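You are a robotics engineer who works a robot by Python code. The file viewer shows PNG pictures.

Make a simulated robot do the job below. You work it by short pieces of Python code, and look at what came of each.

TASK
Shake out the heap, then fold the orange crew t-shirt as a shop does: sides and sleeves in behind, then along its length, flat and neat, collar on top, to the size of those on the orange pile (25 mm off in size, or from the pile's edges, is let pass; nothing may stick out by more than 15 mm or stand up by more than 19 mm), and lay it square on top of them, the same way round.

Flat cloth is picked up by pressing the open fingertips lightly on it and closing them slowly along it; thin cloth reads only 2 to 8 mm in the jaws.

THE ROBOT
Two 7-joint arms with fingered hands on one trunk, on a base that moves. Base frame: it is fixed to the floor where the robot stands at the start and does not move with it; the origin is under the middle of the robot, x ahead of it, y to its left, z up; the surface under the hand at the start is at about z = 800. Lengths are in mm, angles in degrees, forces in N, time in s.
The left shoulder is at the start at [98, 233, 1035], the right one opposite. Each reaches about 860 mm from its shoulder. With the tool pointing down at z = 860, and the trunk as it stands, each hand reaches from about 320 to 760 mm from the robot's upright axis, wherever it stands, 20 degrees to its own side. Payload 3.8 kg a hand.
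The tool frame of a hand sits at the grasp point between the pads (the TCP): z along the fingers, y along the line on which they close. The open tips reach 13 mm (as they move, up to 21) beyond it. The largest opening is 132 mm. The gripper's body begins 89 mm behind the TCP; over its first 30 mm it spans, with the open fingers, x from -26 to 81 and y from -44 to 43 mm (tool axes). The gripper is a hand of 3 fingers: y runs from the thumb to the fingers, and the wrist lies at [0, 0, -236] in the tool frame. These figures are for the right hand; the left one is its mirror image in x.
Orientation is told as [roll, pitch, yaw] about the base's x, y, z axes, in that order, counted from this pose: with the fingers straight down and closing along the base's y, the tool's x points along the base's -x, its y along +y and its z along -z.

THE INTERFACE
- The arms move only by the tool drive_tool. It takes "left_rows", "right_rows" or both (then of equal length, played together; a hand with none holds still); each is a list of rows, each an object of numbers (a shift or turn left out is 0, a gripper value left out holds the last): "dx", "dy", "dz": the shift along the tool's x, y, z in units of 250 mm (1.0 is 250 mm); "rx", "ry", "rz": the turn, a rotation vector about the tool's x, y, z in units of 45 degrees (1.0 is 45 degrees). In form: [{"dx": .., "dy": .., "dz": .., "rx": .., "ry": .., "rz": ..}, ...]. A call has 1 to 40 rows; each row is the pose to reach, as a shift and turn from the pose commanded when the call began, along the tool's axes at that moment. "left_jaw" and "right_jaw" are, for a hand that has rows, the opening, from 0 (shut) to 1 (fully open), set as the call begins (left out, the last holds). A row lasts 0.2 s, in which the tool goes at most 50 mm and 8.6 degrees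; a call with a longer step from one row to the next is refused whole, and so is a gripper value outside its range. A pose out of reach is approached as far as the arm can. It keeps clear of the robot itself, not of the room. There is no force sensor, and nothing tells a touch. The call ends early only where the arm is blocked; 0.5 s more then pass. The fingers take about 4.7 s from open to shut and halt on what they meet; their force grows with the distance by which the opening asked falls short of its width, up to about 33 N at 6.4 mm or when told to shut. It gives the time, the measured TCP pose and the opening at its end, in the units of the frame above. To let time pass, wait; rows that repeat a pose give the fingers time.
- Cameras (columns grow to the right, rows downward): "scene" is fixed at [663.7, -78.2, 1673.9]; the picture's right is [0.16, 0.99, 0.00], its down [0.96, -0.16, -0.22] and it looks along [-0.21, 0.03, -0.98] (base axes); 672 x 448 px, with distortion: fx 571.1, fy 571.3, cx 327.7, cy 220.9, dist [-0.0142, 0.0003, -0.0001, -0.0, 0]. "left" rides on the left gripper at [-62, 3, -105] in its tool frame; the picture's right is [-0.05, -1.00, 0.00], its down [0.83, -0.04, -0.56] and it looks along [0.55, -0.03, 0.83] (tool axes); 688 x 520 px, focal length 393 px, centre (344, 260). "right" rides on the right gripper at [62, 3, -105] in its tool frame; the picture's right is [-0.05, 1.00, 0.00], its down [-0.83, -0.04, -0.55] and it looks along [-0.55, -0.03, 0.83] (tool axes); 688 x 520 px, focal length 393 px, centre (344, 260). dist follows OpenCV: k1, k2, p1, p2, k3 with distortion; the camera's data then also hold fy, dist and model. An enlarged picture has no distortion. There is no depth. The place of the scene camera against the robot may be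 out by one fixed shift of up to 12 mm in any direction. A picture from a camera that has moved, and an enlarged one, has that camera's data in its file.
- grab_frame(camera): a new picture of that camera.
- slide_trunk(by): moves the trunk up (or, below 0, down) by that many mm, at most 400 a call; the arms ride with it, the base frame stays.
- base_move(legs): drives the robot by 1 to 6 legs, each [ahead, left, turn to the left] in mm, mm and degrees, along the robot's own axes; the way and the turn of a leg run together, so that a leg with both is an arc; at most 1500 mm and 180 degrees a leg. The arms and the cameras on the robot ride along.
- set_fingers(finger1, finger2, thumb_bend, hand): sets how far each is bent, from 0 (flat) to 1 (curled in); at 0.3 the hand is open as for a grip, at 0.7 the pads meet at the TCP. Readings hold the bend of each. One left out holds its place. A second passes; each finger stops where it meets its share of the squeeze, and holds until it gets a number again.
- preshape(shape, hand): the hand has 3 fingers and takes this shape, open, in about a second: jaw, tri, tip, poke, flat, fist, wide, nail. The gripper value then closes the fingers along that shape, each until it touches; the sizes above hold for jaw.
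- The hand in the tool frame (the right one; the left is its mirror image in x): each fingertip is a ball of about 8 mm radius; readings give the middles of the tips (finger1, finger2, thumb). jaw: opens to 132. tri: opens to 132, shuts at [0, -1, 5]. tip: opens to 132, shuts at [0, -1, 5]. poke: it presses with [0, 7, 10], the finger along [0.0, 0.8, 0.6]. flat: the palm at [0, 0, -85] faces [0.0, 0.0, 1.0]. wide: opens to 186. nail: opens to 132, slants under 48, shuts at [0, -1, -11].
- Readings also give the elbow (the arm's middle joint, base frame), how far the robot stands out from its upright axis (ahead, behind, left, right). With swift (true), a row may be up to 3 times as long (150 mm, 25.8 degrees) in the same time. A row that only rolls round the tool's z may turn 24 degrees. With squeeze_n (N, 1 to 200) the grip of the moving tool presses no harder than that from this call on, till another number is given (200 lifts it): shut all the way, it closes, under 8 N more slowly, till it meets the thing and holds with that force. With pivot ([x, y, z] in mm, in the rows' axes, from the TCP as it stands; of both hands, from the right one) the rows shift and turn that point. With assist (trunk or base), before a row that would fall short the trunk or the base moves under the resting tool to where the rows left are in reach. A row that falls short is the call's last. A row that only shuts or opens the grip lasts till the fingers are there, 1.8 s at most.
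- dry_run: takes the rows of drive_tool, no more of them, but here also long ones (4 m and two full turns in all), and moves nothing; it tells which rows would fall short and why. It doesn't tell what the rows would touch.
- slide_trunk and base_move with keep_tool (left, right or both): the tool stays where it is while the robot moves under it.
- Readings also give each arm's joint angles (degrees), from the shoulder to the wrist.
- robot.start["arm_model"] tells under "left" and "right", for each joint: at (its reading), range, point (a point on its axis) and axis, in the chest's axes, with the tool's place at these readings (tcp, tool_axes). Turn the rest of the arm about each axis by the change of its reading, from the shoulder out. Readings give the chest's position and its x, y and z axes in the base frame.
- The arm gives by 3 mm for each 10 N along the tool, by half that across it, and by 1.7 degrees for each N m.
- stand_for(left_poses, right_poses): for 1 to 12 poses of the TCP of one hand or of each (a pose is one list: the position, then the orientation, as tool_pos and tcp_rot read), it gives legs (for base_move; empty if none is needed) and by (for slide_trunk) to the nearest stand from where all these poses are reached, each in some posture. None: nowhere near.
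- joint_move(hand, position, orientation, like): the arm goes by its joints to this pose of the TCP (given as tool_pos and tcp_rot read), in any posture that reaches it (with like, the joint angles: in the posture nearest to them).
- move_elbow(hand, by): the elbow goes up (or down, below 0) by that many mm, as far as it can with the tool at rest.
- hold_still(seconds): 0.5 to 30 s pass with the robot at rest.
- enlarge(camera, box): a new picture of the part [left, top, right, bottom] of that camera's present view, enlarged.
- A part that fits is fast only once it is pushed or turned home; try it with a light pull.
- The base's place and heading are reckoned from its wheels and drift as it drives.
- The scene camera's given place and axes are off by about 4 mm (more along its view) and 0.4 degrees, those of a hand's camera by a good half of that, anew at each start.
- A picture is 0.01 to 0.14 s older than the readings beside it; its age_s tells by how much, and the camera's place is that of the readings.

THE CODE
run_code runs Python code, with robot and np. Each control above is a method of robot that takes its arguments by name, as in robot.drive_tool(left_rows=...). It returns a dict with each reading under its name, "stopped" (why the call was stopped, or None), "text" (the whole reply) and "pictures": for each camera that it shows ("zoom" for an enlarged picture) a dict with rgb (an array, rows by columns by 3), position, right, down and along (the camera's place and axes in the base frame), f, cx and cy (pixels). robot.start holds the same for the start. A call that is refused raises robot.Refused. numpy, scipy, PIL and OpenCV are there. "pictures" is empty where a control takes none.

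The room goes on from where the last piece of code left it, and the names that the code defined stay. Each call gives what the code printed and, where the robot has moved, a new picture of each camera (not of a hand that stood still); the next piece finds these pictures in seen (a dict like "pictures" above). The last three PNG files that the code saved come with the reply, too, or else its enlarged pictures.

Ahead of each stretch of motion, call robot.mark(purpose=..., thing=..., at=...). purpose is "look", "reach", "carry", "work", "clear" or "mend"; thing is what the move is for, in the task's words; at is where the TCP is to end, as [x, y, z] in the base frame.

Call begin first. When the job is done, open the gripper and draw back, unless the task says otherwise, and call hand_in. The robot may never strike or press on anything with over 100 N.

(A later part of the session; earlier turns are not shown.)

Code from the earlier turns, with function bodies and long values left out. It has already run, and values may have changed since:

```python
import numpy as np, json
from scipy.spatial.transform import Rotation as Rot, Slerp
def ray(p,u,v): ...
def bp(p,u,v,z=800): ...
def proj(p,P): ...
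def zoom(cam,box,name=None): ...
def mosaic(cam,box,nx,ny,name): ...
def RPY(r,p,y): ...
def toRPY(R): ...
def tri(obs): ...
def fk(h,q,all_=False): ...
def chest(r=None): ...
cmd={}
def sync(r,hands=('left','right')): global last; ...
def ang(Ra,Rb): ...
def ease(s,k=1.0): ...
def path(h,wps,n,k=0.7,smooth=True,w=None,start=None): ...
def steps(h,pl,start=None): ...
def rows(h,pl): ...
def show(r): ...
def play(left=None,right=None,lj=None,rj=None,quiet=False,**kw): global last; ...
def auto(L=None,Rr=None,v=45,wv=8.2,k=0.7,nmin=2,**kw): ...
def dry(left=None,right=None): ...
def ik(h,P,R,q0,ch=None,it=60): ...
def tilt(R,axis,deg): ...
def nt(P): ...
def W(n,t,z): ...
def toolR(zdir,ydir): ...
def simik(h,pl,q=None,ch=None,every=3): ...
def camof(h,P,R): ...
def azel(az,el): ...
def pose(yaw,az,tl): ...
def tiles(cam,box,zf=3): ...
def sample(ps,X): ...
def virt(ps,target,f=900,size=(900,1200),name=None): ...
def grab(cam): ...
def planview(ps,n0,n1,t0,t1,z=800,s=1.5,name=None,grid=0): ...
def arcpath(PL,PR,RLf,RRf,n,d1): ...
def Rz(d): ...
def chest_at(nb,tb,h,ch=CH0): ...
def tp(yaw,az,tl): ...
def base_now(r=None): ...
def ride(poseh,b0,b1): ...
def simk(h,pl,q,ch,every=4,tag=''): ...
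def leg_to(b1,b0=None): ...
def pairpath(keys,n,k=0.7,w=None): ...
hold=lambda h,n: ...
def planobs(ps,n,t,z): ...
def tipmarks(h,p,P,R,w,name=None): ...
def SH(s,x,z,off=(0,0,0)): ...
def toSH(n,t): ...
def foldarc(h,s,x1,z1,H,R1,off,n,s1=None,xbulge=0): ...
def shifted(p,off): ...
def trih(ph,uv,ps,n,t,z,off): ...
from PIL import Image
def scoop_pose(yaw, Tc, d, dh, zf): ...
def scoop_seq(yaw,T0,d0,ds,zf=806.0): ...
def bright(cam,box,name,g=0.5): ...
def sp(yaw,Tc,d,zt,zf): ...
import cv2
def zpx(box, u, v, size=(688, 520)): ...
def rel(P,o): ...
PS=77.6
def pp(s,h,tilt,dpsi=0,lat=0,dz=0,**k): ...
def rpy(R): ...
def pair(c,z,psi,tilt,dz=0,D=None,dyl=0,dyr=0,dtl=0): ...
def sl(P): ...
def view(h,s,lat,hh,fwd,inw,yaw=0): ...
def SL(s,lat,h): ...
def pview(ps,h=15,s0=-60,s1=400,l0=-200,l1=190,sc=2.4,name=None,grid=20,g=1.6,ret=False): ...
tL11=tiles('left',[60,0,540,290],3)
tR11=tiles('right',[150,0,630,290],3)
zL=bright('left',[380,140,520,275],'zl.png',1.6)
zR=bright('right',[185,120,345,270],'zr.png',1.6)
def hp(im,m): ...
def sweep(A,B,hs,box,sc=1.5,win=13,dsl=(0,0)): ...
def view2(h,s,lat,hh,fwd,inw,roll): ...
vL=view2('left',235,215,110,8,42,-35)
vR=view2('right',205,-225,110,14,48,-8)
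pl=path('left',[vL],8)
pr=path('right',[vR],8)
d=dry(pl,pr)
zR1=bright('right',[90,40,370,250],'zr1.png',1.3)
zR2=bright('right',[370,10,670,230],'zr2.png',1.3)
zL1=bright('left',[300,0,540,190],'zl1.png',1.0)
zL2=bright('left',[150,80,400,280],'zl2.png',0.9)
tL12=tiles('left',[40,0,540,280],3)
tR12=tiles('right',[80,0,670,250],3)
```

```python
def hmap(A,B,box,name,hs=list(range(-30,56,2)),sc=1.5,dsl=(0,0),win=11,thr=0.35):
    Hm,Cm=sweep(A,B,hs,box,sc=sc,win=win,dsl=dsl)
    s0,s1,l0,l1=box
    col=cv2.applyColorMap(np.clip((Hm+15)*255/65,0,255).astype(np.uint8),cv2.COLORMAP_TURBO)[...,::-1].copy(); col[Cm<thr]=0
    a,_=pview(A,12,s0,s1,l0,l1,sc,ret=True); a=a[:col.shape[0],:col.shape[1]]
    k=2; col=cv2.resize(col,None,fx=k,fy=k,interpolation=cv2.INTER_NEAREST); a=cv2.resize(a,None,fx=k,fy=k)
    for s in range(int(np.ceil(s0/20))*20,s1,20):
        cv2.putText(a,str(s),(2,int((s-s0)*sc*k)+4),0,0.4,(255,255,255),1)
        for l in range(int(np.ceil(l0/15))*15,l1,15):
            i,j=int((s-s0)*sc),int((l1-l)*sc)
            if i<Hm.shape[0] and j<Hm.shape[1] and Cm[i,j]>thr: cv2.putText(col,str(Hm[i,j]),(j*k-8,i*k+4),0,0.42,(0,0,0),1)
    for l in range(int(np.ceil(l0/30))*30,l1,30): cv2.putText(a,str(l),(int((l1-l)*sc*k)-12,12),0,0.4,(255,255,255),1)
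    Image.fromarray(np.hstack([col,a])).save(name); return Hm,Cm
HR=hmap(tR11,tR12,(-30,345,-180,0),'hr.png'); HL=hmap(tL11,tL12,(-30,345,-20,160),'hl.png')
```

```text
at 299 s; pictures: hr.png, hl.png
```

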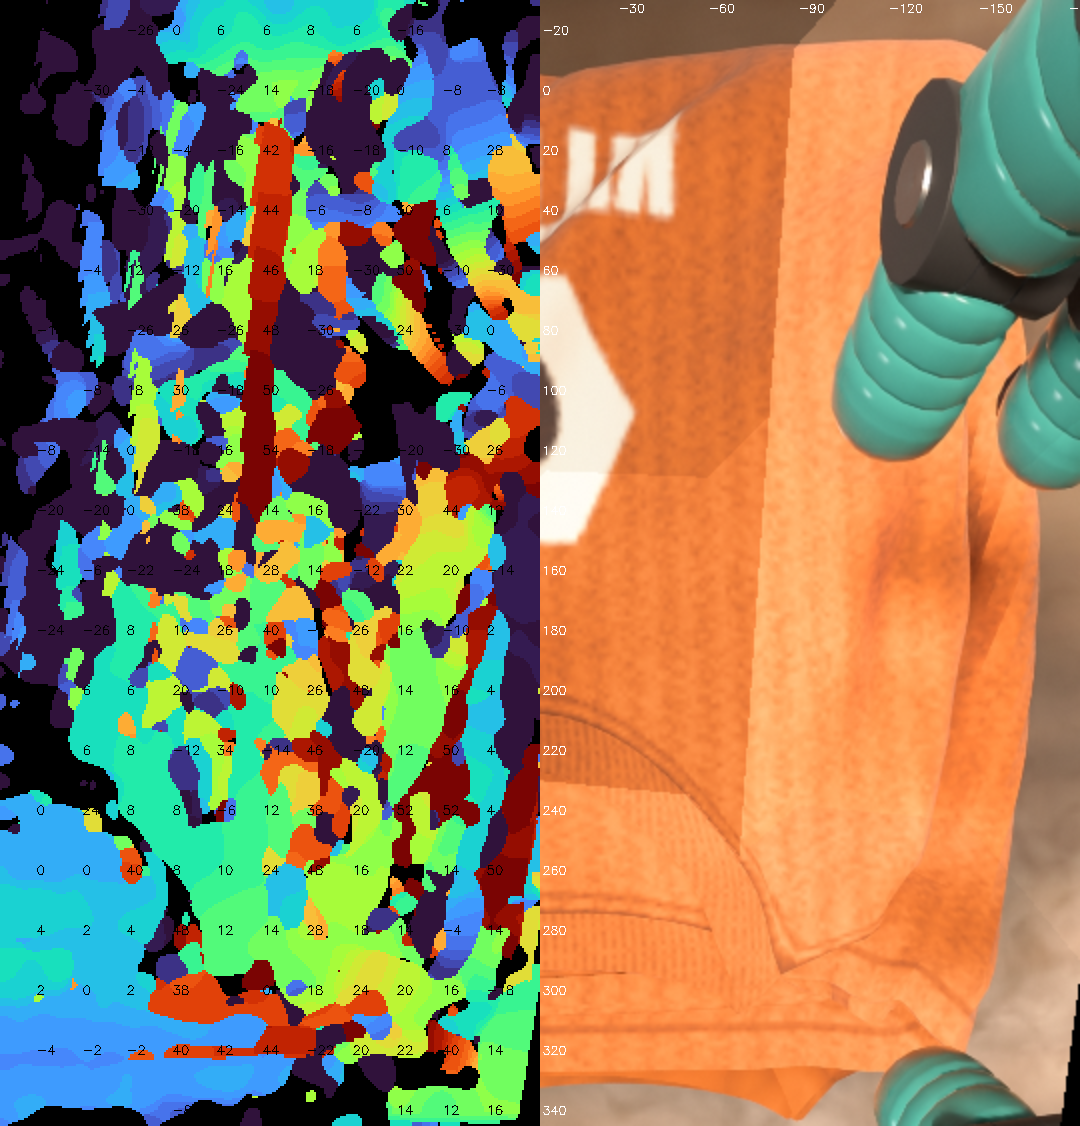

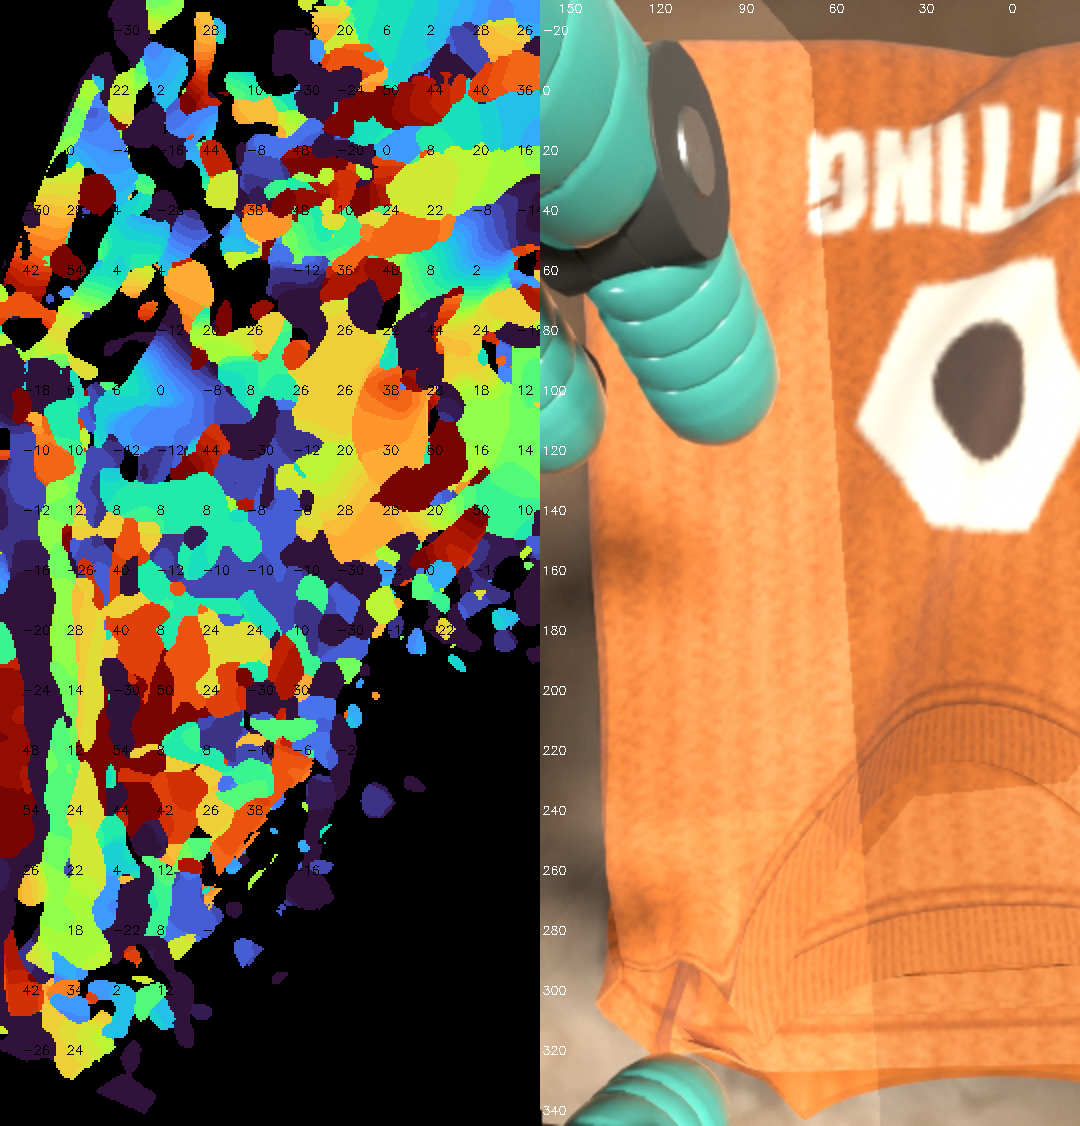

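```python
for nm,obs in dict(Rsh=[(zR,395,297),(zR1,222,237)],Rkink=[(zR,487,342),(zR1,322,283)],Rbase=[(zR,313,161),(zR1,157,149)],Rtip=[(zR,245,103),(zR1,102,118)],Rhem=[(zR,233,442),(zR1,52,395)],
    pileRtip=[(zR,92,195),(zR1,18,260)],Lsh=[(zL,222,424),(zL1,455,122)],Lsh2=[(zL,233,330),(zL1,403,33)],Lhem=[(zL,285,472),(zL1,559,158)],Lhem2=[(zL,250,428),(zL1,492,134)]).items():
    P,e=tri(obs); print(nm,sl(P),np.round(e,1))
for nm,(p,u,v) in dict(foldR=(zR2,622,248),pileFarR=(zR2,448,345),pileFarR2=(zR2,450,390),ridge=(zR2,350,205),ridgetop=(zR2,320,135),botedge=(zR2,240,370),botedge2=(zR1,600,400),topedge=(zR1,500,287),topedge2=(zR1,680,277)).items():
    print(nm,[tuple(map(int,sl(bp(p,u,v,860+h)))) for h in (-40,-20,-5,10,25,40)])
for nm,(p,u,v) in dict(Ledge=(zL1,310,270),Ledge2=(zL1,100,410),Ledge3=(zL2,280,345),Ledge4=(zL2,190,398),Lhemedge=(zL1,385,257)).items():
    print(nm,[tuple(map(int,sl(bp(p,u,v,860+h)))) for h in (-20,-5,10,25)])
```

```text
Rsh [ 280. -112.   16.] [0.5 0.5]
Rkink [ 259. -125.    9.] [0.3 0.3]
Rbase [295. -80.  11.] [0.7 0.7]
Rtip [308. -67.   9.] [1. 1.]
Rhem [ 322. -143.   12.] [2.8 2.8]
pileRtip [349. -82. -22.] [0.3 0.3]
Lsh [292. 132.  23.] [1.9 1.9]
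Lsh2 [291. 112.  24.] [1.4 1.4]
Lhem [306. 142.  10.] [1.2 1.2]
Lhem2 [298. 133.  14.] [1.4 1.4]
foldR [(-59, -123, -40), (-39, -133, -20), (-23, -141, -5), (-8, -149, 10), (8, -157, 25), (23, -165, 40)]
pileFarR [(13, -147, -40), (28, -155, -20), (40, -162, -5), (51, -168, 10), (62, -175, 25), (74, -181, 40)]
pileFarR2 [(18, -163, -40), (33, -170, -20), (44, -176, -5), (55, -181, 10), (66, -187, 25), (77, -192, 40)]
ridge [(28, -89, -40), (42, -102, -20), (53, -111, -5), (63, -121, 10), (74, -131, 25), (84, -141, 40)]
ridgetop [(30, -59, -40), (44, -74, -20), (54, -85, -5), (64, -97, 10), (75, -108, 25), (85, -120, 40)]
botedge [(84, -142, -40), (94, -151, -20), (102, -158, -5), (109, -165, 10), (116, -171, 25), (124, -178, 40)]
botedge2 [(194, -149, -40), (195, -157, -20), (196, -164, -5), (198, -170, 10), (199, -176, 25), (200, -183, 40)]
topedge [(216, -106, -40), (216, -118, -20), (216, -127, -5), (216, -135, 10), (216, -144, 25), (216, -153, 40)]
topedge2 [(161, -113, -40), (165, -125, -20), (168, -133, -5), (171, -141, 10), (174, -150, 25), (178, -158, 40)]
Ledge [(257, 119, -20), (258, 127, -5), (260, 134, 10), (261, 142, 25)]
Ledge2 [(196, 120, -20), (202, 128, -5), (207, 136, 10), (212, 143, 25)]
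Ledge3 [(117, 128, -20), (127, 135, -5), (137, 143, 10), (147, 150, 25)]
Ledge4 [(79, 127, -20), (91, 135, -5), (104, 142, 10), (117, 149, 25)]
Lhemedge [(272, 126, -20), (273, 133, -5), (273, 141, 10), (274, 148, 25)]
at 299 s; pictures: none, as the robot has not moved
```

```python
YP=180+PS
hL=(SL(292,112,72),tp(YP,PS-90,18)); hR=(SL(290,-102,68),tp(YP,PS-90,18))
pl=path('left',[(SL(270,150,100),view2('left',0,0,0,14,18,-14)[1]),hL],10); pr=path('right',[(SL(255,-150,100),view2('right',0,0,0,16,22,-3)[1]),hR],10)
d=dry(pl,pr); print(d['text'][:100],steps('left',pl),steps('right',pr))
if d['text'].startswith('every row'):
    robot.mark(purpose='reach',thing='shoulders of the folded orange t-shirt',at=list(map(float,hL[0])))
    r=play(pl,pr,lj=42,rj=44)
    pL13=grab('left'); pR13=grab('right'); print(sl(pL13['position']),sl(pR13['position']))
    zL3=bright('left',[250,40,510,240],'zl.png',1.4); zR3=bright('right',[200,40,460,240],'zr.png',1.4)
```

```text
every row is in reach
left fingertips at the last pose, as now bent (base frame): [[531.0, -641.0, 941.0], [542.0, -620.0, 941.0], [458.0, -590.0, 914.0]]
right fingertips at the last pose, as now bent (base frame): [[445.0, -811.0, 937.0], [434.0, -832.0, 937.0], [363.0, -782.0, 910.0]]
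every row is in reach
left fingertips at the last pose, as now bent (base frame): [[531.0, -641.0, 9 (np.float64(16.40552412710564), np.float64(6.83064893523885)) (np.float64(20.796574190071897), np.float64(6.653707054568648))
t 302.1 stopped None
  left [497.0, -609.9, 932.6] [18.0, -0.1, -117.4] w 42.0 q [131.6, 66.2, -76.1, 112.4, 92.4, -89.0, 76.6]
  right [400.5, -801.0, 928.4] [18.2, 0.1, -117.4] w 44.2 q [137.8, 63.0, -84.5, 110.4, -85.8, 83.6, -103.0]
[321.  50. 173.] [320. -40. 169.]
at 302 s; pictures: scene, right, left, zl.png, zr.png
```

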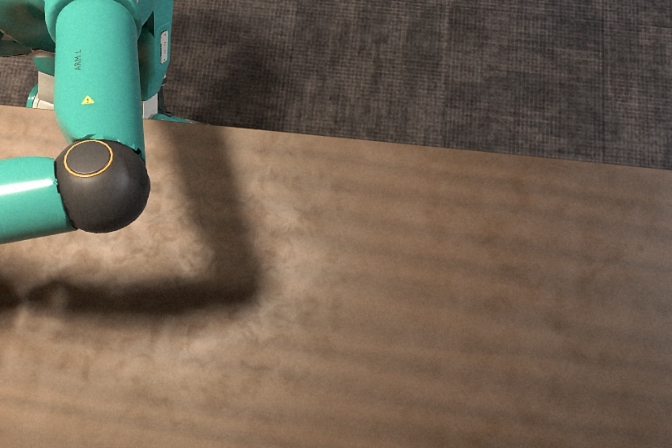

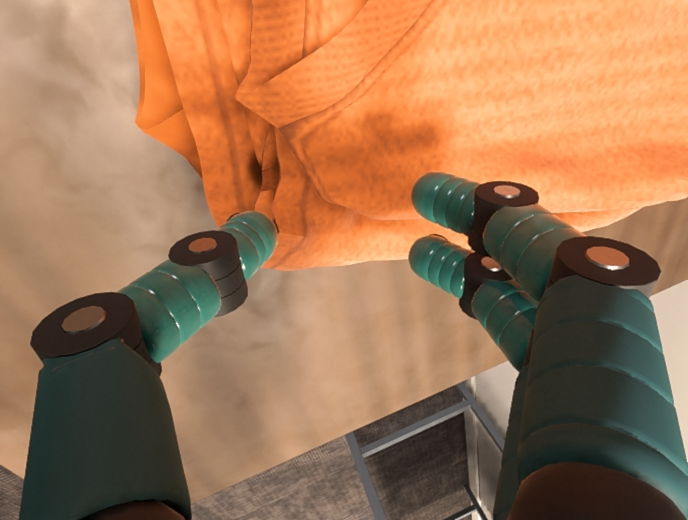

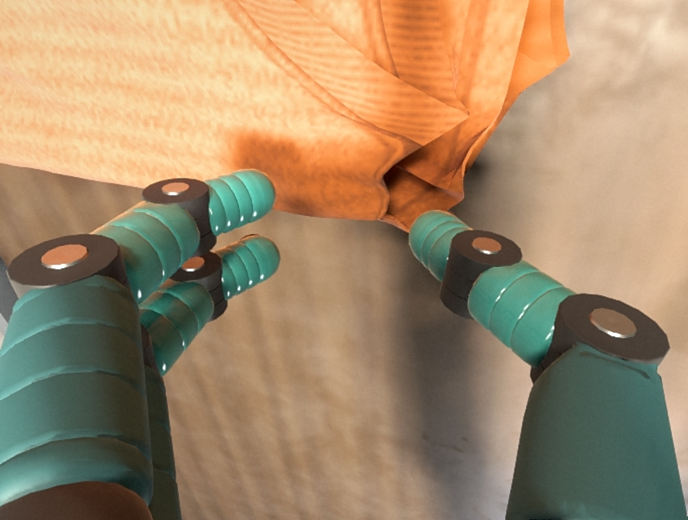

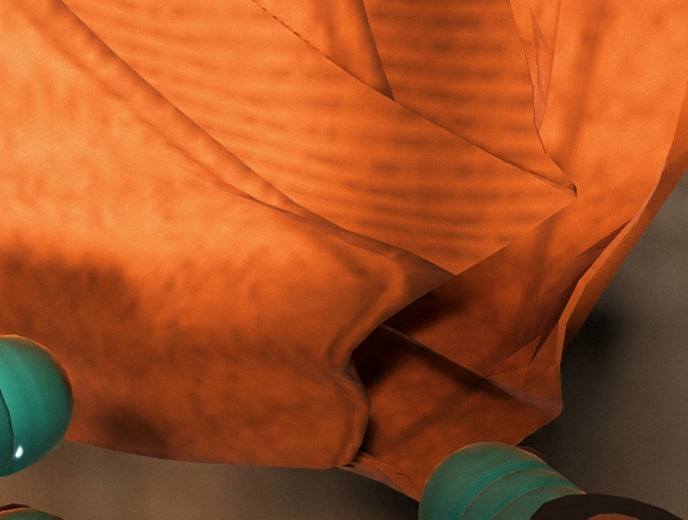

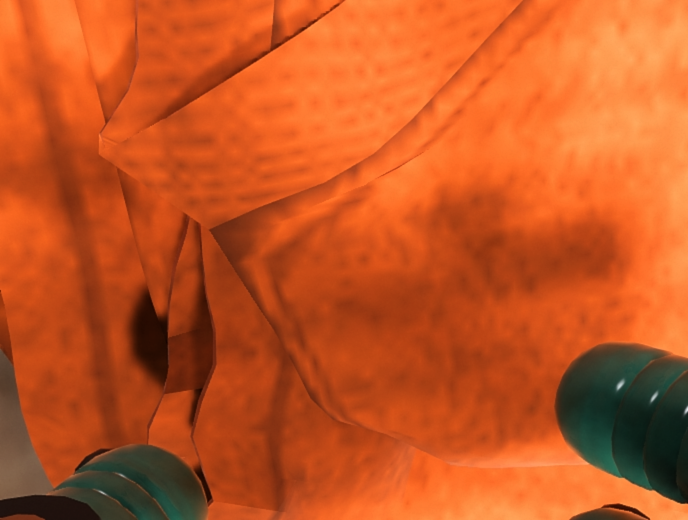

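```python
for nm,obs in dict(flapLo1=[(zR3,168,337),(zR,283,240)],flapLo2=[(zR3,165,392),(zR,268,266)],flapUp=[(zR3,215,362),(zR,305,240)],Rtip=[(zR3,98,150),(zR,245,103)],Rbase=[(zR3,210,230),(zR,313,161)],Rsh=[(zR3,333,420),(zR,395,297)],
   Rsh_b=[(zR3,333,420),(zR1,222,237)],Rtip_b=[(zR3,98,150),(zR1,102,118)],
   Ltip=[(zL3,577,195),(zL,388,203)],Lbase=[(zL3,457,275),(zL,315,260)],Lbump=[(zL3,350,358),(zL,233,330)],Lcorner=[(zL3,345,467),(zL,222,424)],Lcorner_b=[(zL3,345,467),(zL1,455,122)],Lbump_b=[(zL3,350,358),(zL1,403,33)],Lhem=[(zL3,562,410),(zL,378,372)]).items():
    P,e=tri(obs); print(nm,sl(P),np.round(e,1))
def sp2(Tc,Fc):
    # thumb centre and finger centre as (s,lat,h) -> pose
    T_=SL(*Tc); F_=SL(*Fc); y=(F_-T_); d=np.linalg.norm(y); y/=d
    x=np.cross(y,[0,0,-1.]); x/=np.linalg.norm(x); z=np.cross(x,y)
    R=np.c_[x,y,z]; return (T_+F_)/2-4.7*z,R,d
gR=sp2((313,-100,6),(255,-100,23)); gL=sp2((308,110,13),(255,110,25))
print(gR[2],gL[2],ang(gR[1],cmd['right'][1]))
tipmarks('right',pR13,gR[0],gR[1],gR[2]-16,'tmr.png'); tipmarks('left',pL13,gL[0],gL[1],gL[2]-16,'tml.png')
```

```text
flapLo1 [305. -97.   7.] [1.5 1.5]
flapLo2 [ 308. -103.   17.] [1.2 1.2]
flapUp [299. -98.  19.] [1.6 1.6]
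Rtip [309. -67.  12.] [2.3 2.3]
Rbase [296. -81.  10.] [1.8 1.8]
Rsh [ 281. -113.   17.] [1.6 1.6]
Rsh_b [ 281. -113.   16.] [1. 1.]
Rtip_b [310. -68.  10.] [1.3 1.3]
Ltip [320.  85.   7.] [1.1 1.1]
Lbase [305.  98.  14.] [0.4 0.4]
Lbump [291. 113.  15.] [0.3 0.3]
Lcorner [291. 133.  14.] [0.9 0.9]
Lcorner_b [294. 131.  20.] [0.5 0.5]
Lbump_b [293. 111.  22.] [0.5 0.5]
Lhem [324. 120.   3.] [2.2 2.2]
60.449096767445546 54.349911913452026 1.6670816914759106
at 302 s; pictures: tmr.png, tml.png
```

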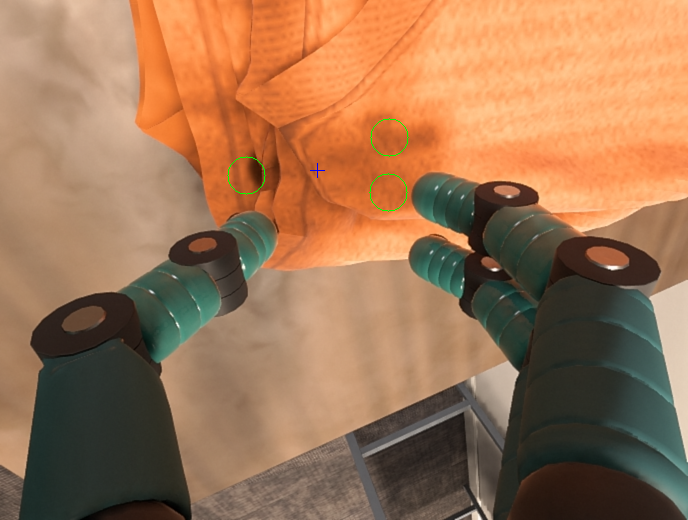

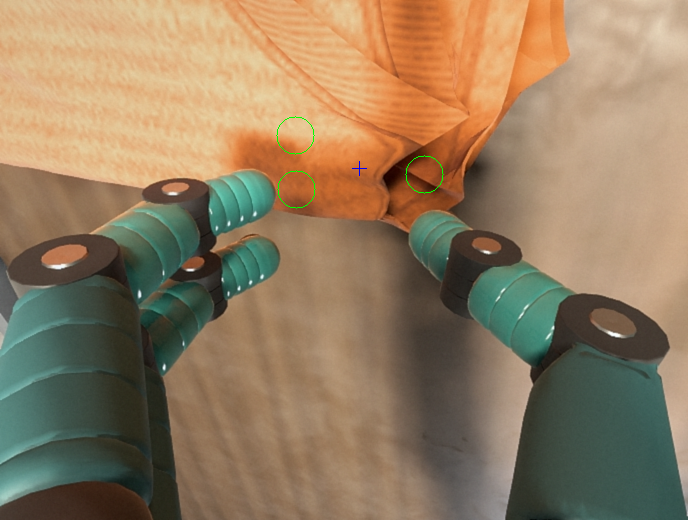

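```python
TR0,FR0=np.array([320,-106,5.]),np.array([252,-106,22.]); TL0,FL0=np.array([311,113,8.]),np.array([254,113,23.])
gR=sp2(TR0,FR0); gL=sp2(TL0,FL0)
pl=path('left',[(gL[0]+np.array([0,0,20])-3*(SL(0,0,0)-SL(1,0,0)),gL[1]),gL[:2]],7); pr=path('right',[(gR[0]+np.array([0,0,20])-3*(SL(0,0,0)-SL(1,0,0)),gR[1]),gR[:2]],7)
d=dry(pl,pr); print(d['text'][:25])
robot.mark(purpose='reach',thing='shoulders of the folded orange t-shirt',at=list(map(float,gL[0])))
r=play(pl,pr,lj=gL[2]-16,rj=gR[2]-16); print(sl(r['left_tool_pos']),sl(gL[0]),sl(r['right_tool_pos']),sl(gR[0]),r['left_fingertips'],r['right_fingertips'])
zL4=bright('left',[230,120,510,330],'zl.png',1.0); zR4=bright('right',[190,120,470,330],'zr.png',1.0)
```

```text
every row is in reach
left fingertips at the last pose, as now bent (base frame): [[525.0, -637.0, 883.0], [536.0, -615.0, 882.0], [480.0, -600.0, 869.0]]
right fingertips at the last pose, as now bent (base frame): [[434.0, -809.0, 881.0], [422.0, -831.0, 881.0], [375.0, -793.0, 867.0]]
every row is in reach
lef
t 304.0 stopped None
  left [504.9, -613.3, 880.3] [14.7, -0.3, -117.5] w 42.9 q [125.8, 64.6, -77.8, 110.7, 89.7, -85.6, 75.4]
  right [401.1, -806.0, 878.3] [14.0, -0.1, -117.4] w 53.7 q [132.4, 61.8, -86.0, 109.0, -87.2, 81.2, -104.2]
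[284. 113.  20.] [284. 113.  20.] [ 287. -106.   18.] [ 287. -106.   18.] [[-12.8, 30.9, 4.6], [12.1, 28.4, 4.7], [-0.1, -30.4, 3.9]] [[11.7, 34.7, 5.5], [-11.4, 33.4, 5.1], [0.0, -36.3, 4.6]]
at 304 s; pictures: scene, right, left, zl.png, zr.png
```

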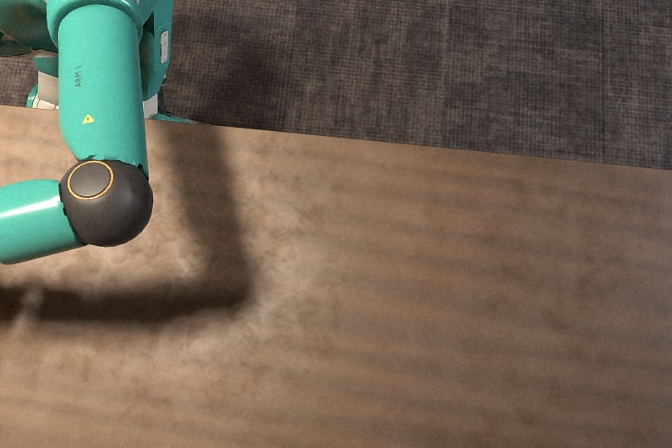

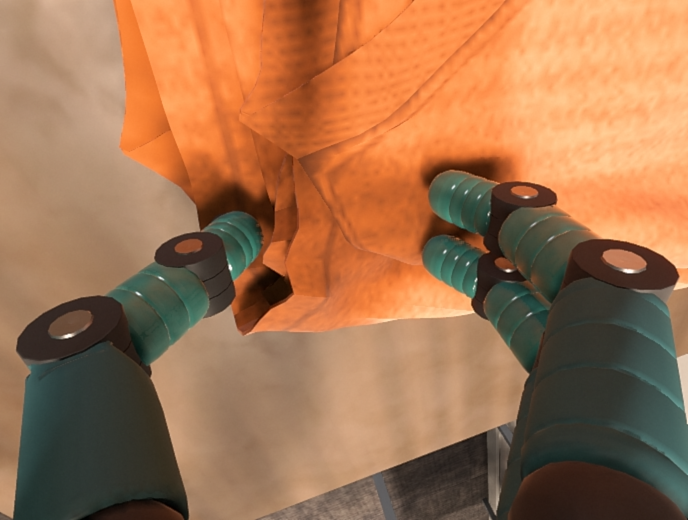

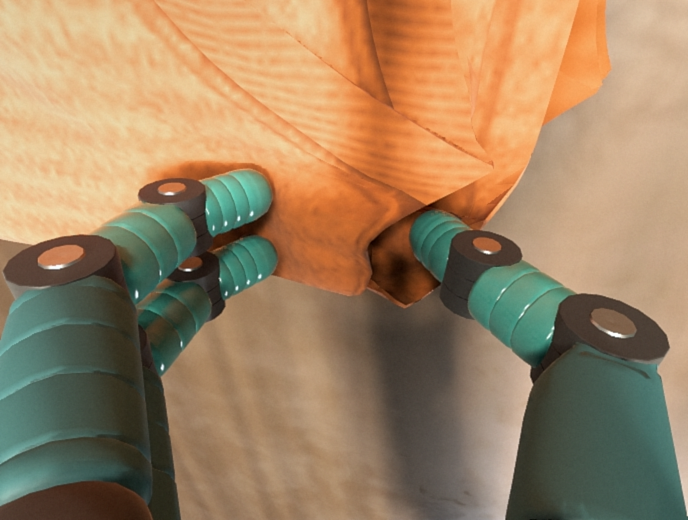

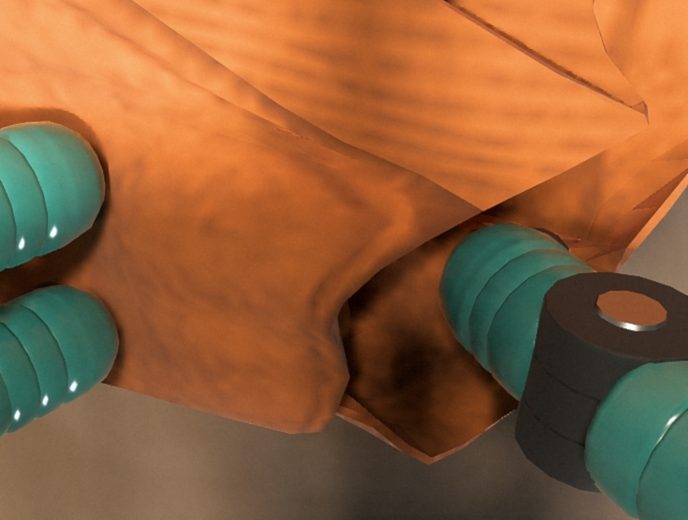

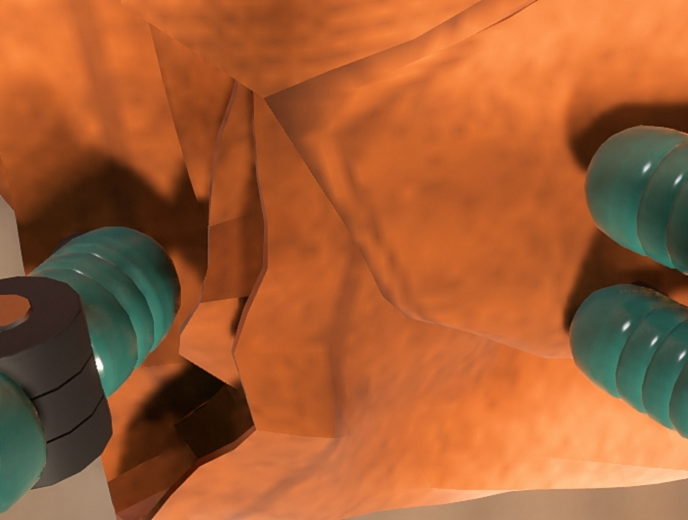

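```python
def sweepseq(T0_,F0_,T1_,F1_,n,dip=0):
    d0=np.linalg.norm(F0_-T0_); d1=np.linalg.norm(F1_-T1_); out=[]
    for k in range(1,n+1):
        f=min(1,5.5*k/(d0-d1)); T_=T0_+(T1_-T0_)*f; F_=F0_+(F1_-F0_)*f
        T_=T_-np.array([0,0,dip*min(1,k/1.5)*(1-f**2)])
        out.append(sp2(T_,F_)[:2])
    return out
pr=sweepseq(TR0,FR0,np.array([277,-106,8.]),np.array([262.5,-106,15.]),13,dip=3)
pl=sweepseq(TL0,FL0,np.array([273,113,10.]),np.array([258.5,113,17.]),13,dip=1.5)
d=dry(pl,pr); print(d['text'][:25],steps('left',pl),steps('right',pr))
r=play(pl,pr,lj=0,rj=0); print(r['left_fingertips'],r['right_fingertips'])
zL4=bright('left',[230,120,510,330],'zl.png',0.9); zR4=bright('right',[190,120,470,330],'zr.png',0.9)
```

```text
every row is in reach
left fingertips at the last pose, as now bent (base frame): [[539.0, -644.0, 886.0], [550.0, -623.0, 886.0], [496.0, -609.0, 861.0]]
right fingertips at the last pose, as now bent (base frame): [[450.0, -818.0, 887.0], [438.0, -839.0, 886.0], [387.0, -799.0, 857.0]]
every row is in reach
lef (np.float64(2.181386338923804), np.float64(2.468737390490607)) (np.float64(1.9421286254387937), np.float64(2.090610498944277))
t 307.0 stopped None
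  left [518.3, -620.8, 879.3] [26.0, -0.1, -117.5] w 0.0 q [125.0, 65.9, -78.8, 117.6, 77.0, -82.8, 82.0]
  right [415.1, -813.1, 877.5] [26.0, 0.0, -117.4] w 0.2 q [132.0, 63.3, -87.4, 116.5, -101.1, 77.9, -95.8]
[[-12.0, 3.0, 3.8], [12.2, 3.5, 4.8], [0.2, -12.7, 4.4]] [[11.4, 7.9, 5.6], [-12.3, 7.8, 6.1], [0.2, -11.4, 4.6]]
at 308 s; pictures: scene, right, left, zl.png, zr.png
```

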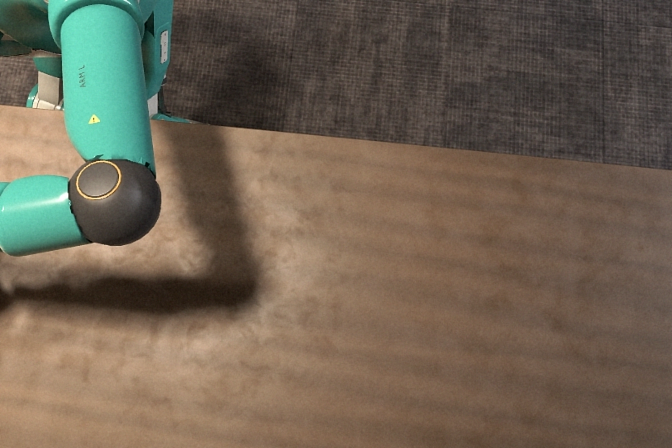

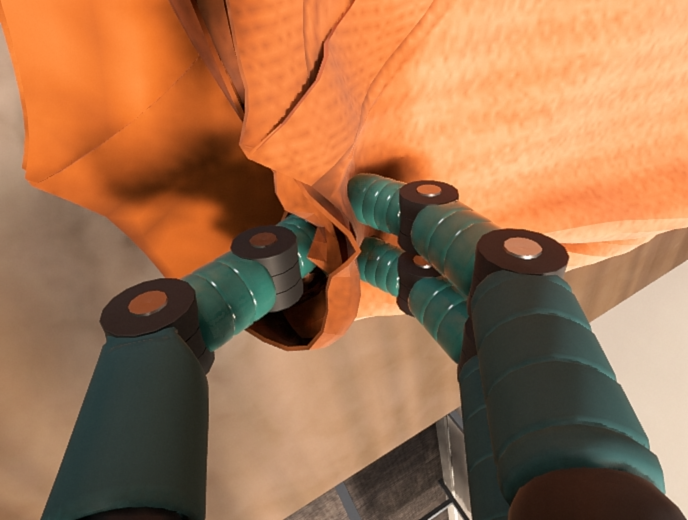

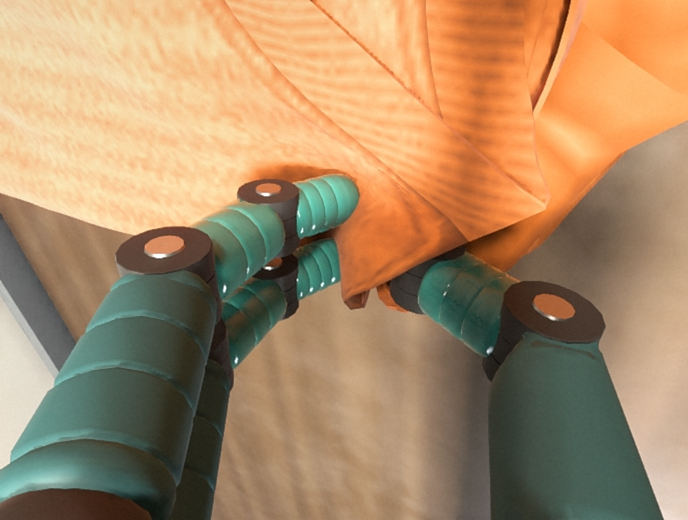

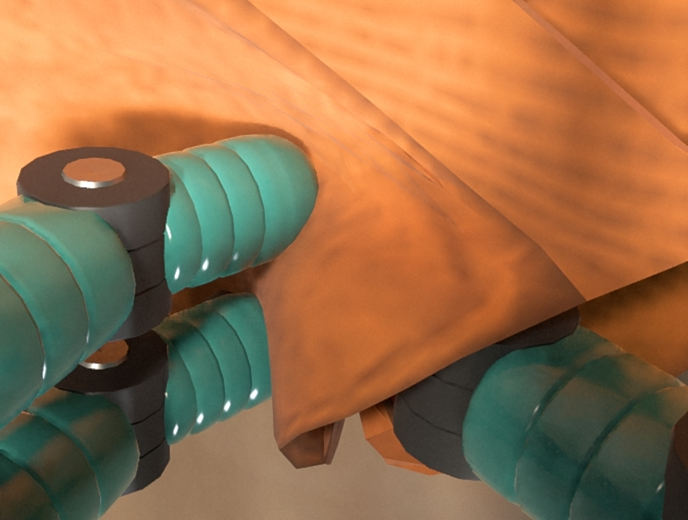

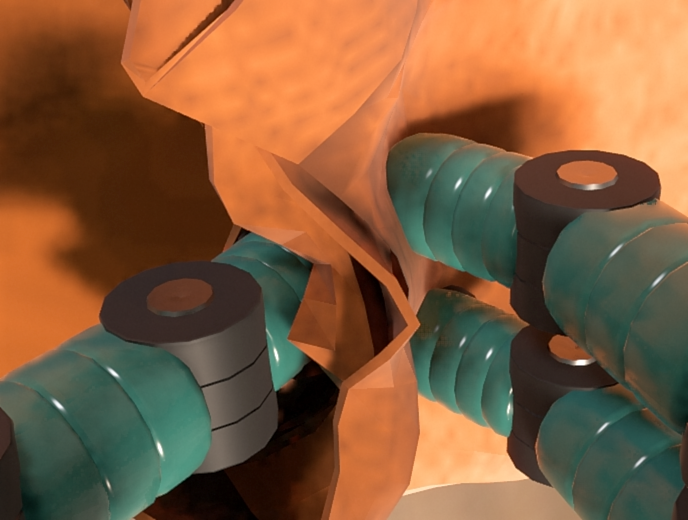

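```python
ES=SL(1,0,0)-SL(0,0,0); EL=SL(0,1,0)-SL(0,0,0); EZ=np.array([0,0,1.])
PL,RL=cmd['left']; PR,RR=cmd['right']; print(sl(PL),sl(PR))
R32=tp(YP,PS-90,32)
k1=(PL+17*ES,RL,PR+17*ES,RR); k2=(PL+26*ES-2*EL+10*EZ,R32,PR+26*ES-2*EL+10*EZ,R32)
pl,pr=pairpath([k1,k2],7)
robot.mark(purpose='work',thing='top half of the folded orange t-shirt',at=list(map(float,k2[0])))
r=play(pl,pr); print(r['left_fingertips'],r['right_fingertips'])
pL14=grab('left'); pR14=grab('right')
```

```text
[268. 113.  18.] [ 272. -106.   16.]
t 309.4 stopped None
  left [494.8, -610.6, 887.6] [31.8, -0.2, -117.5] w 0.0 q [126.9, 67.7, -80.2, 127.3, 71.5, -83.8, 91.0]
  right [390.4, -803.1, 885.5] [32.1, -0.1, -117.5] w 0.2 q [133.6, 65.5, -88.2, 126.9, -107.7, 79.6, -86.4]
[[-11.8, 1.6, 4.0], [12.2, 3.5, 4.8], [0.2, -12.7, 4.4]] [[11.4, 7.9, 5.6], [-12.3, 7.8, 6.1], [0.2, -11.4, 4.6]]
at 309 s; pictures: scene, right, left
```

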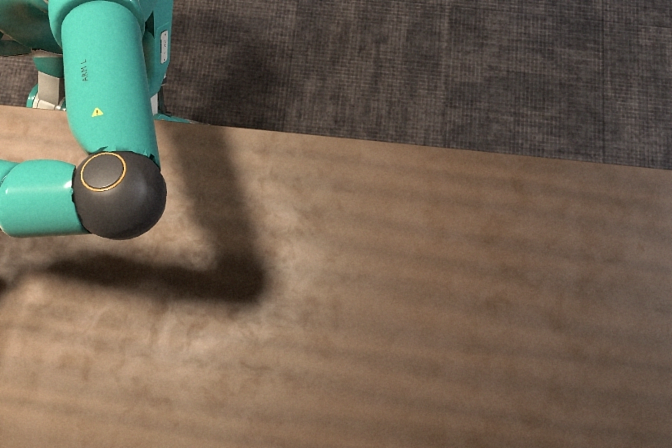

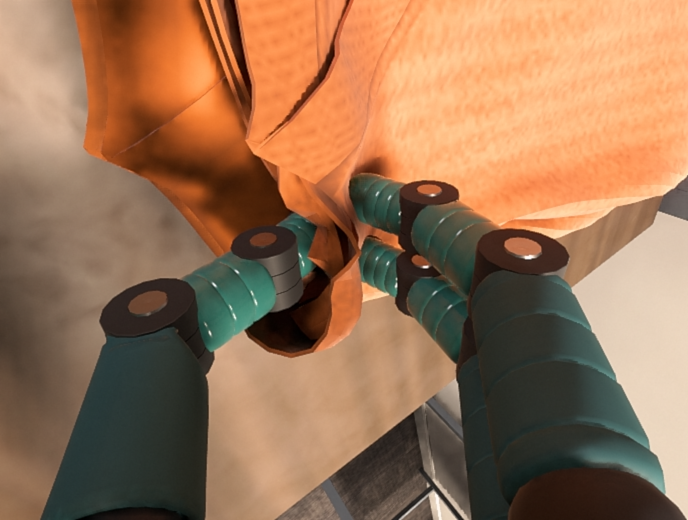

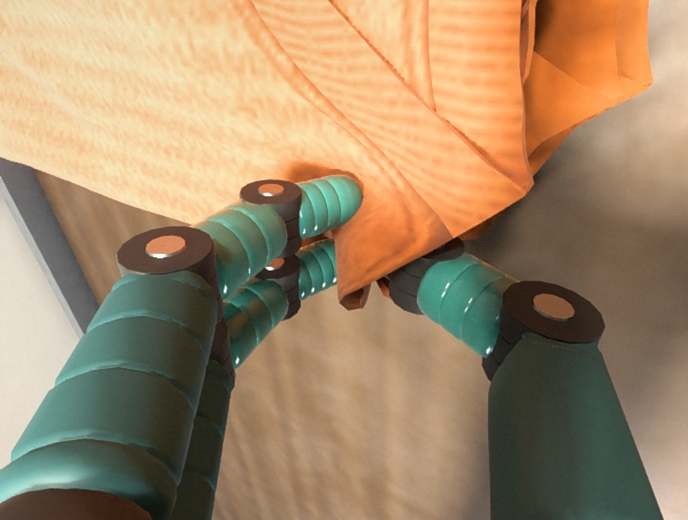

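```python
a=bright('right',[440,60,688,270],'zr.png',1.8); b=bright('right',[170,0,400,360],'zr2.png',1.0); c=bright('left',[470,0,688,260],'zl.png',1.0)
```

```text
at 309 s; pictures: zr.png, zr2.png, zl.png
```

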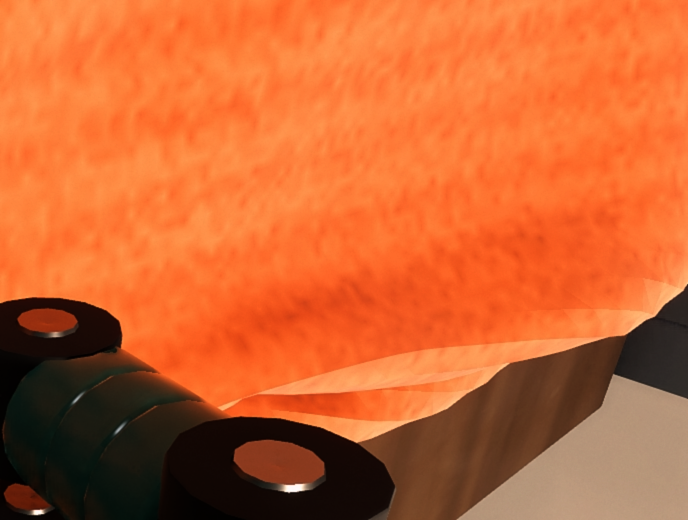

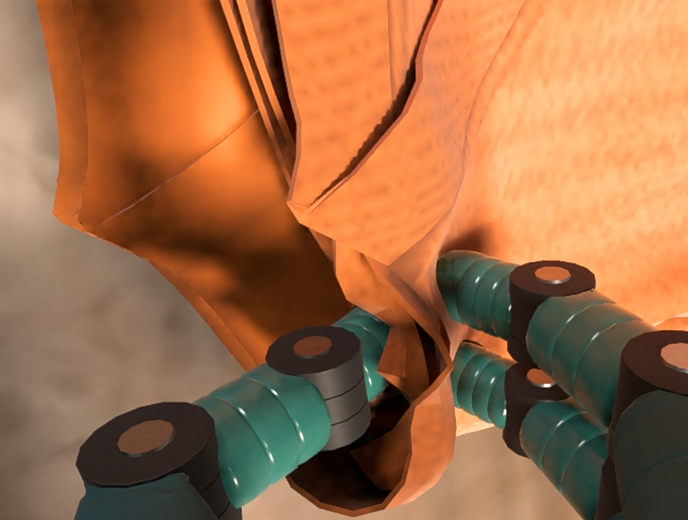

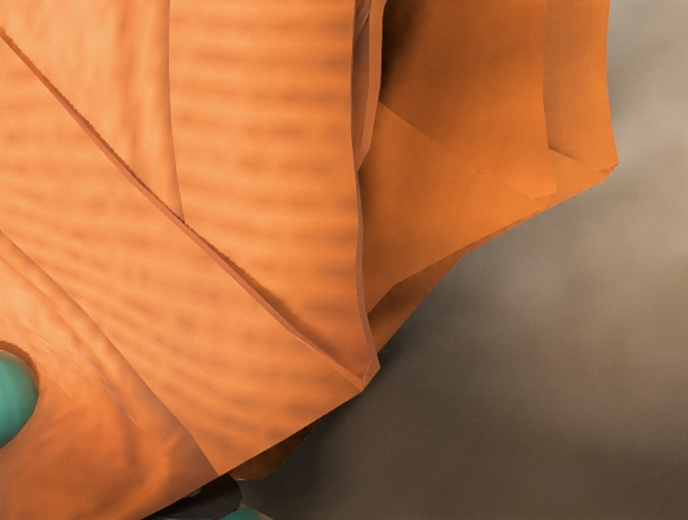

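```python
PL,RL=cmd['left']; PR,RR=cmd['right']
k1=(PL+5*ES-3*EZ,RL,PR+10*ES-2*EZ,RR)
pl,pr=pairpath([k1],3)
robot.mark(purpose='work',thing='top half of the folded orange t-shirt',at=list(map(float,k1[0])))
r=play(pl,pr,quiet=True)
PL,RL=cmd['left']; PR,RR=cmd['right']; R26=tp(YP,PS-90,26)
vL=view('left',235,112,215,12,24); vR=view('right',235,-126,215,12,24)
pl0,pr0=pairpath([(PL+2*ES+2*EZ,RL,PR+2*ES+2*EZ,RR)],4)
sv=dict(cmd); cmd['left']=pl0[-1]; cmd['right']=pr0[-1]
pl1,pr1=pairpath([(PL+52*ES+3*EZ,R26,PR+48*ES+3*EZ,R26)],6)
cmd['left']=pl1[-1]; cmd['right']=pr1[-1]
pl2=path('left',[(PL+60*ES+45*EZ,tp(YP,PS-90,20)),vL],11); pr2=path('right',[(PR+56*ES+45*EZ,tp(YP,PS-90,20)),vR],11); cmd.update(sv)
d=dry(pl0+pl1+pl2,pr0+pr1+pr2); print(d['text'][:100])
if d['text'].startswith('every row'):
    robot.mark(purpose='clear',thing='folded orange t-shirt',at=list(map(float,vL[0])))
    r=play(pl0+pl1,pr0+pr1,lj=18,rj=18,quiet=True); pL15=grab('left'); pR15=grab('right')
    Image.fromarray(np.hstack([pL15['rgb'],pR15['rgb']])).save('a.png')
```

```text
every row is in reach
left fingertips at the last pose, as now bent (base frame): [[544.0, -648.0, 1077.0], [557.0, -631.0, 1066.0], [536.0, -633.0, 1069.0]]
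right fingertips at the last pose, as now bent (base frame): [[452.0, -840.0, 1076.0], [442.0, -860.0, 1066.0], [430.0, -841.0, 1069.0]]
every row is in reach
left fingertips at the last pose, as now bent (base frame): [[544.0, -648.0, 1
at 314 s; pictures: scene, right, left, a.png
```

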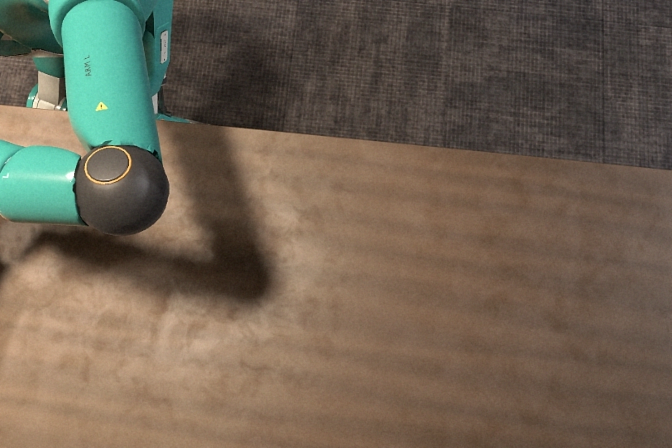

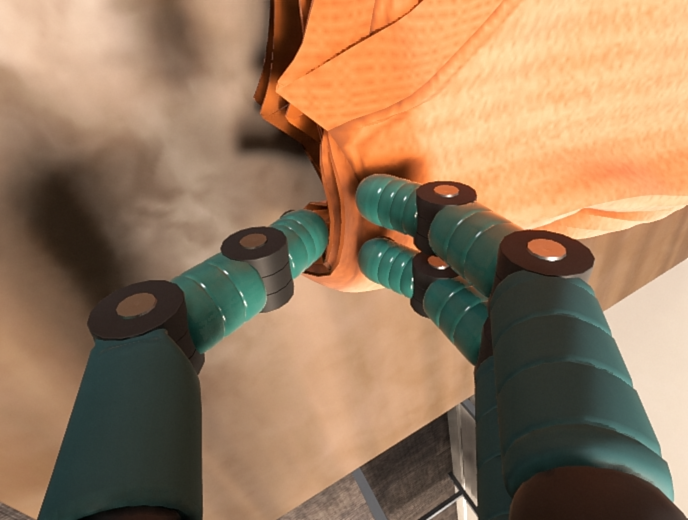

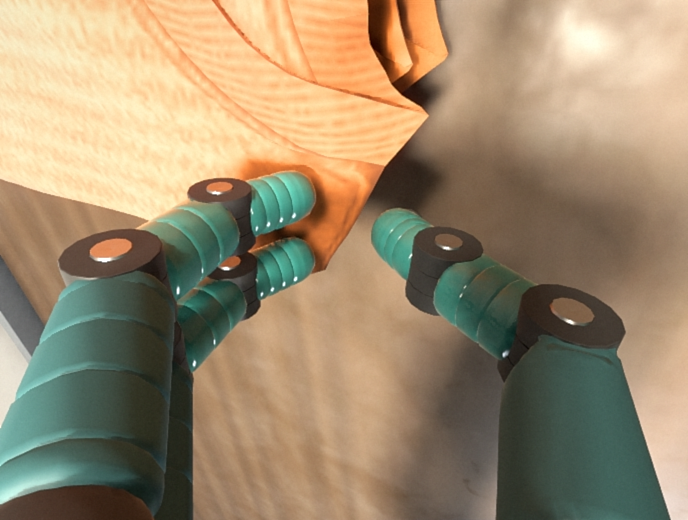

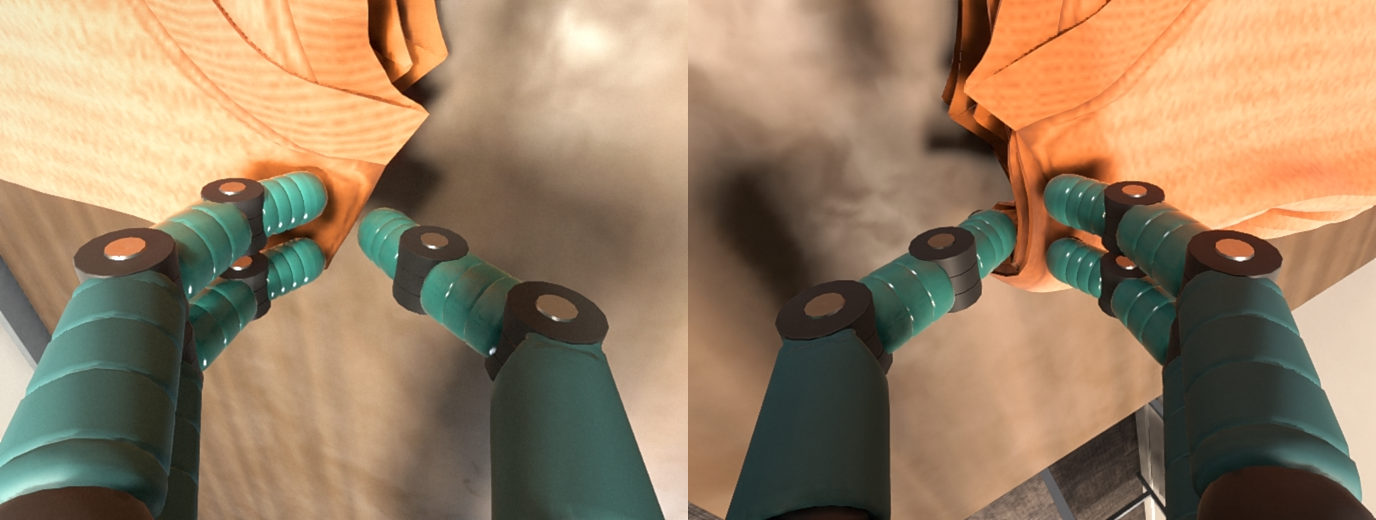

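```python
PL,RL=cmd['left']; PR,RR=cmd['right']
pl2=path('left',[(PL+6*ES+8*EZ,RL),(PL+6*ES+50*EZ,tp(YP,PS-90,20)),vL],14); pr2=path('right',[(PR+9*ES+6*EZ,RR),(PR+9*ES+50*EZ,tp(YP,PS-90,20)),vR],14)
d=dry(pl2,pr2); print(d['text'][:100])
robot.mark(purpose='clear',thing='folded orange t-shirt',at=list(map(float,vL[0])))
r=play(pl2,pr2,lj=120,rj=120)
pL16=grab('left'); pR16=grab('right')
def tiles2(cam,box,zf=3):
    ts=tiles(cam,box,zf); return ts
tL16=tiles('left',[60,0,580,310],3); tR16=tiles('right',[110,0,630,310],3)
def both(tl,tr,name,h=12,g=1.5):
    a=pview(tl,h,-40,380,-185,175,2.4,name='tmp.png',grid=0,g=g); b=pview(tr,h,-36,384,-192,168,2.4,name='tmp.png',grid=0,g=g)
    n0=min(a.shape[0],b.shape[0]); n1=min(a.shape[1],b.shape[1]); o=a[:n0,:n1].copy(); j=int(180*2.4); o[:,j:]=b[:n0,j:n1]
    for s in range(-40,380,20):
        cv2.putText(o,str(s),(2,int((s+40)*2.4)+4),0,0.4,(255,255,255),1)
        for l in range(-180,175,20): cv2.drawMarker(o,(int((175-l)*2.4),int((s+40)*2.4)),(0,255,255),0,4,1)
    for l in range(-180,175,20): cv2.putText(o,str(l),(int((175-l)*2.4)-12,12),0,0.4,(255,255,255),1)
    pile=np.array([(-3,137),(313,137),(350,68),(350,-75),(313,-143),(-3,-143)])
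    cv2.polylines(o,[np.c_[(175-pile[:,1])*2.4,(pile[:,0]+40)*2.4].astype(np.int32)],True,(80,255,80),1)
    Image.fromarray(o).save(name)
both(tL16,tR16,'pv.png')
```

```text
every row is in reach
left fingertips at the last pose, as now bent (base frame): [[557.0, -655.0, 1078.0], [568.0, -636.0, 1069.0], [532.0, -630.0, 1068.0]]
right fingertips at the last pose, as now bent (base frame): [[455.0, -842.0, 1078.0], [445.0, -862.0, 1068.0], [428.0, -840.0, 1069.0]]
every row is in reach
left fingertips at the last pose, as now bent (base frame): [[557.0, -655.0, 1
t 317.1 stopped None
  left [547.6, -636.5, 1074.8] [11.7, -23.6, -119.7] w 119.2 q [134.4, 66.4, -64.3, 81.1, 112.6, -90.9, 53.0]
  right [438.7, -848.3, 1074.7] [11.8, 23.4, -115.0] w 120.3 q [139.3, 67.2, -72.8, 79.9, -63.0, 87.6, -130.7]
at 317 s; pictures: scene, right, left, tmp.png, pv.png
```

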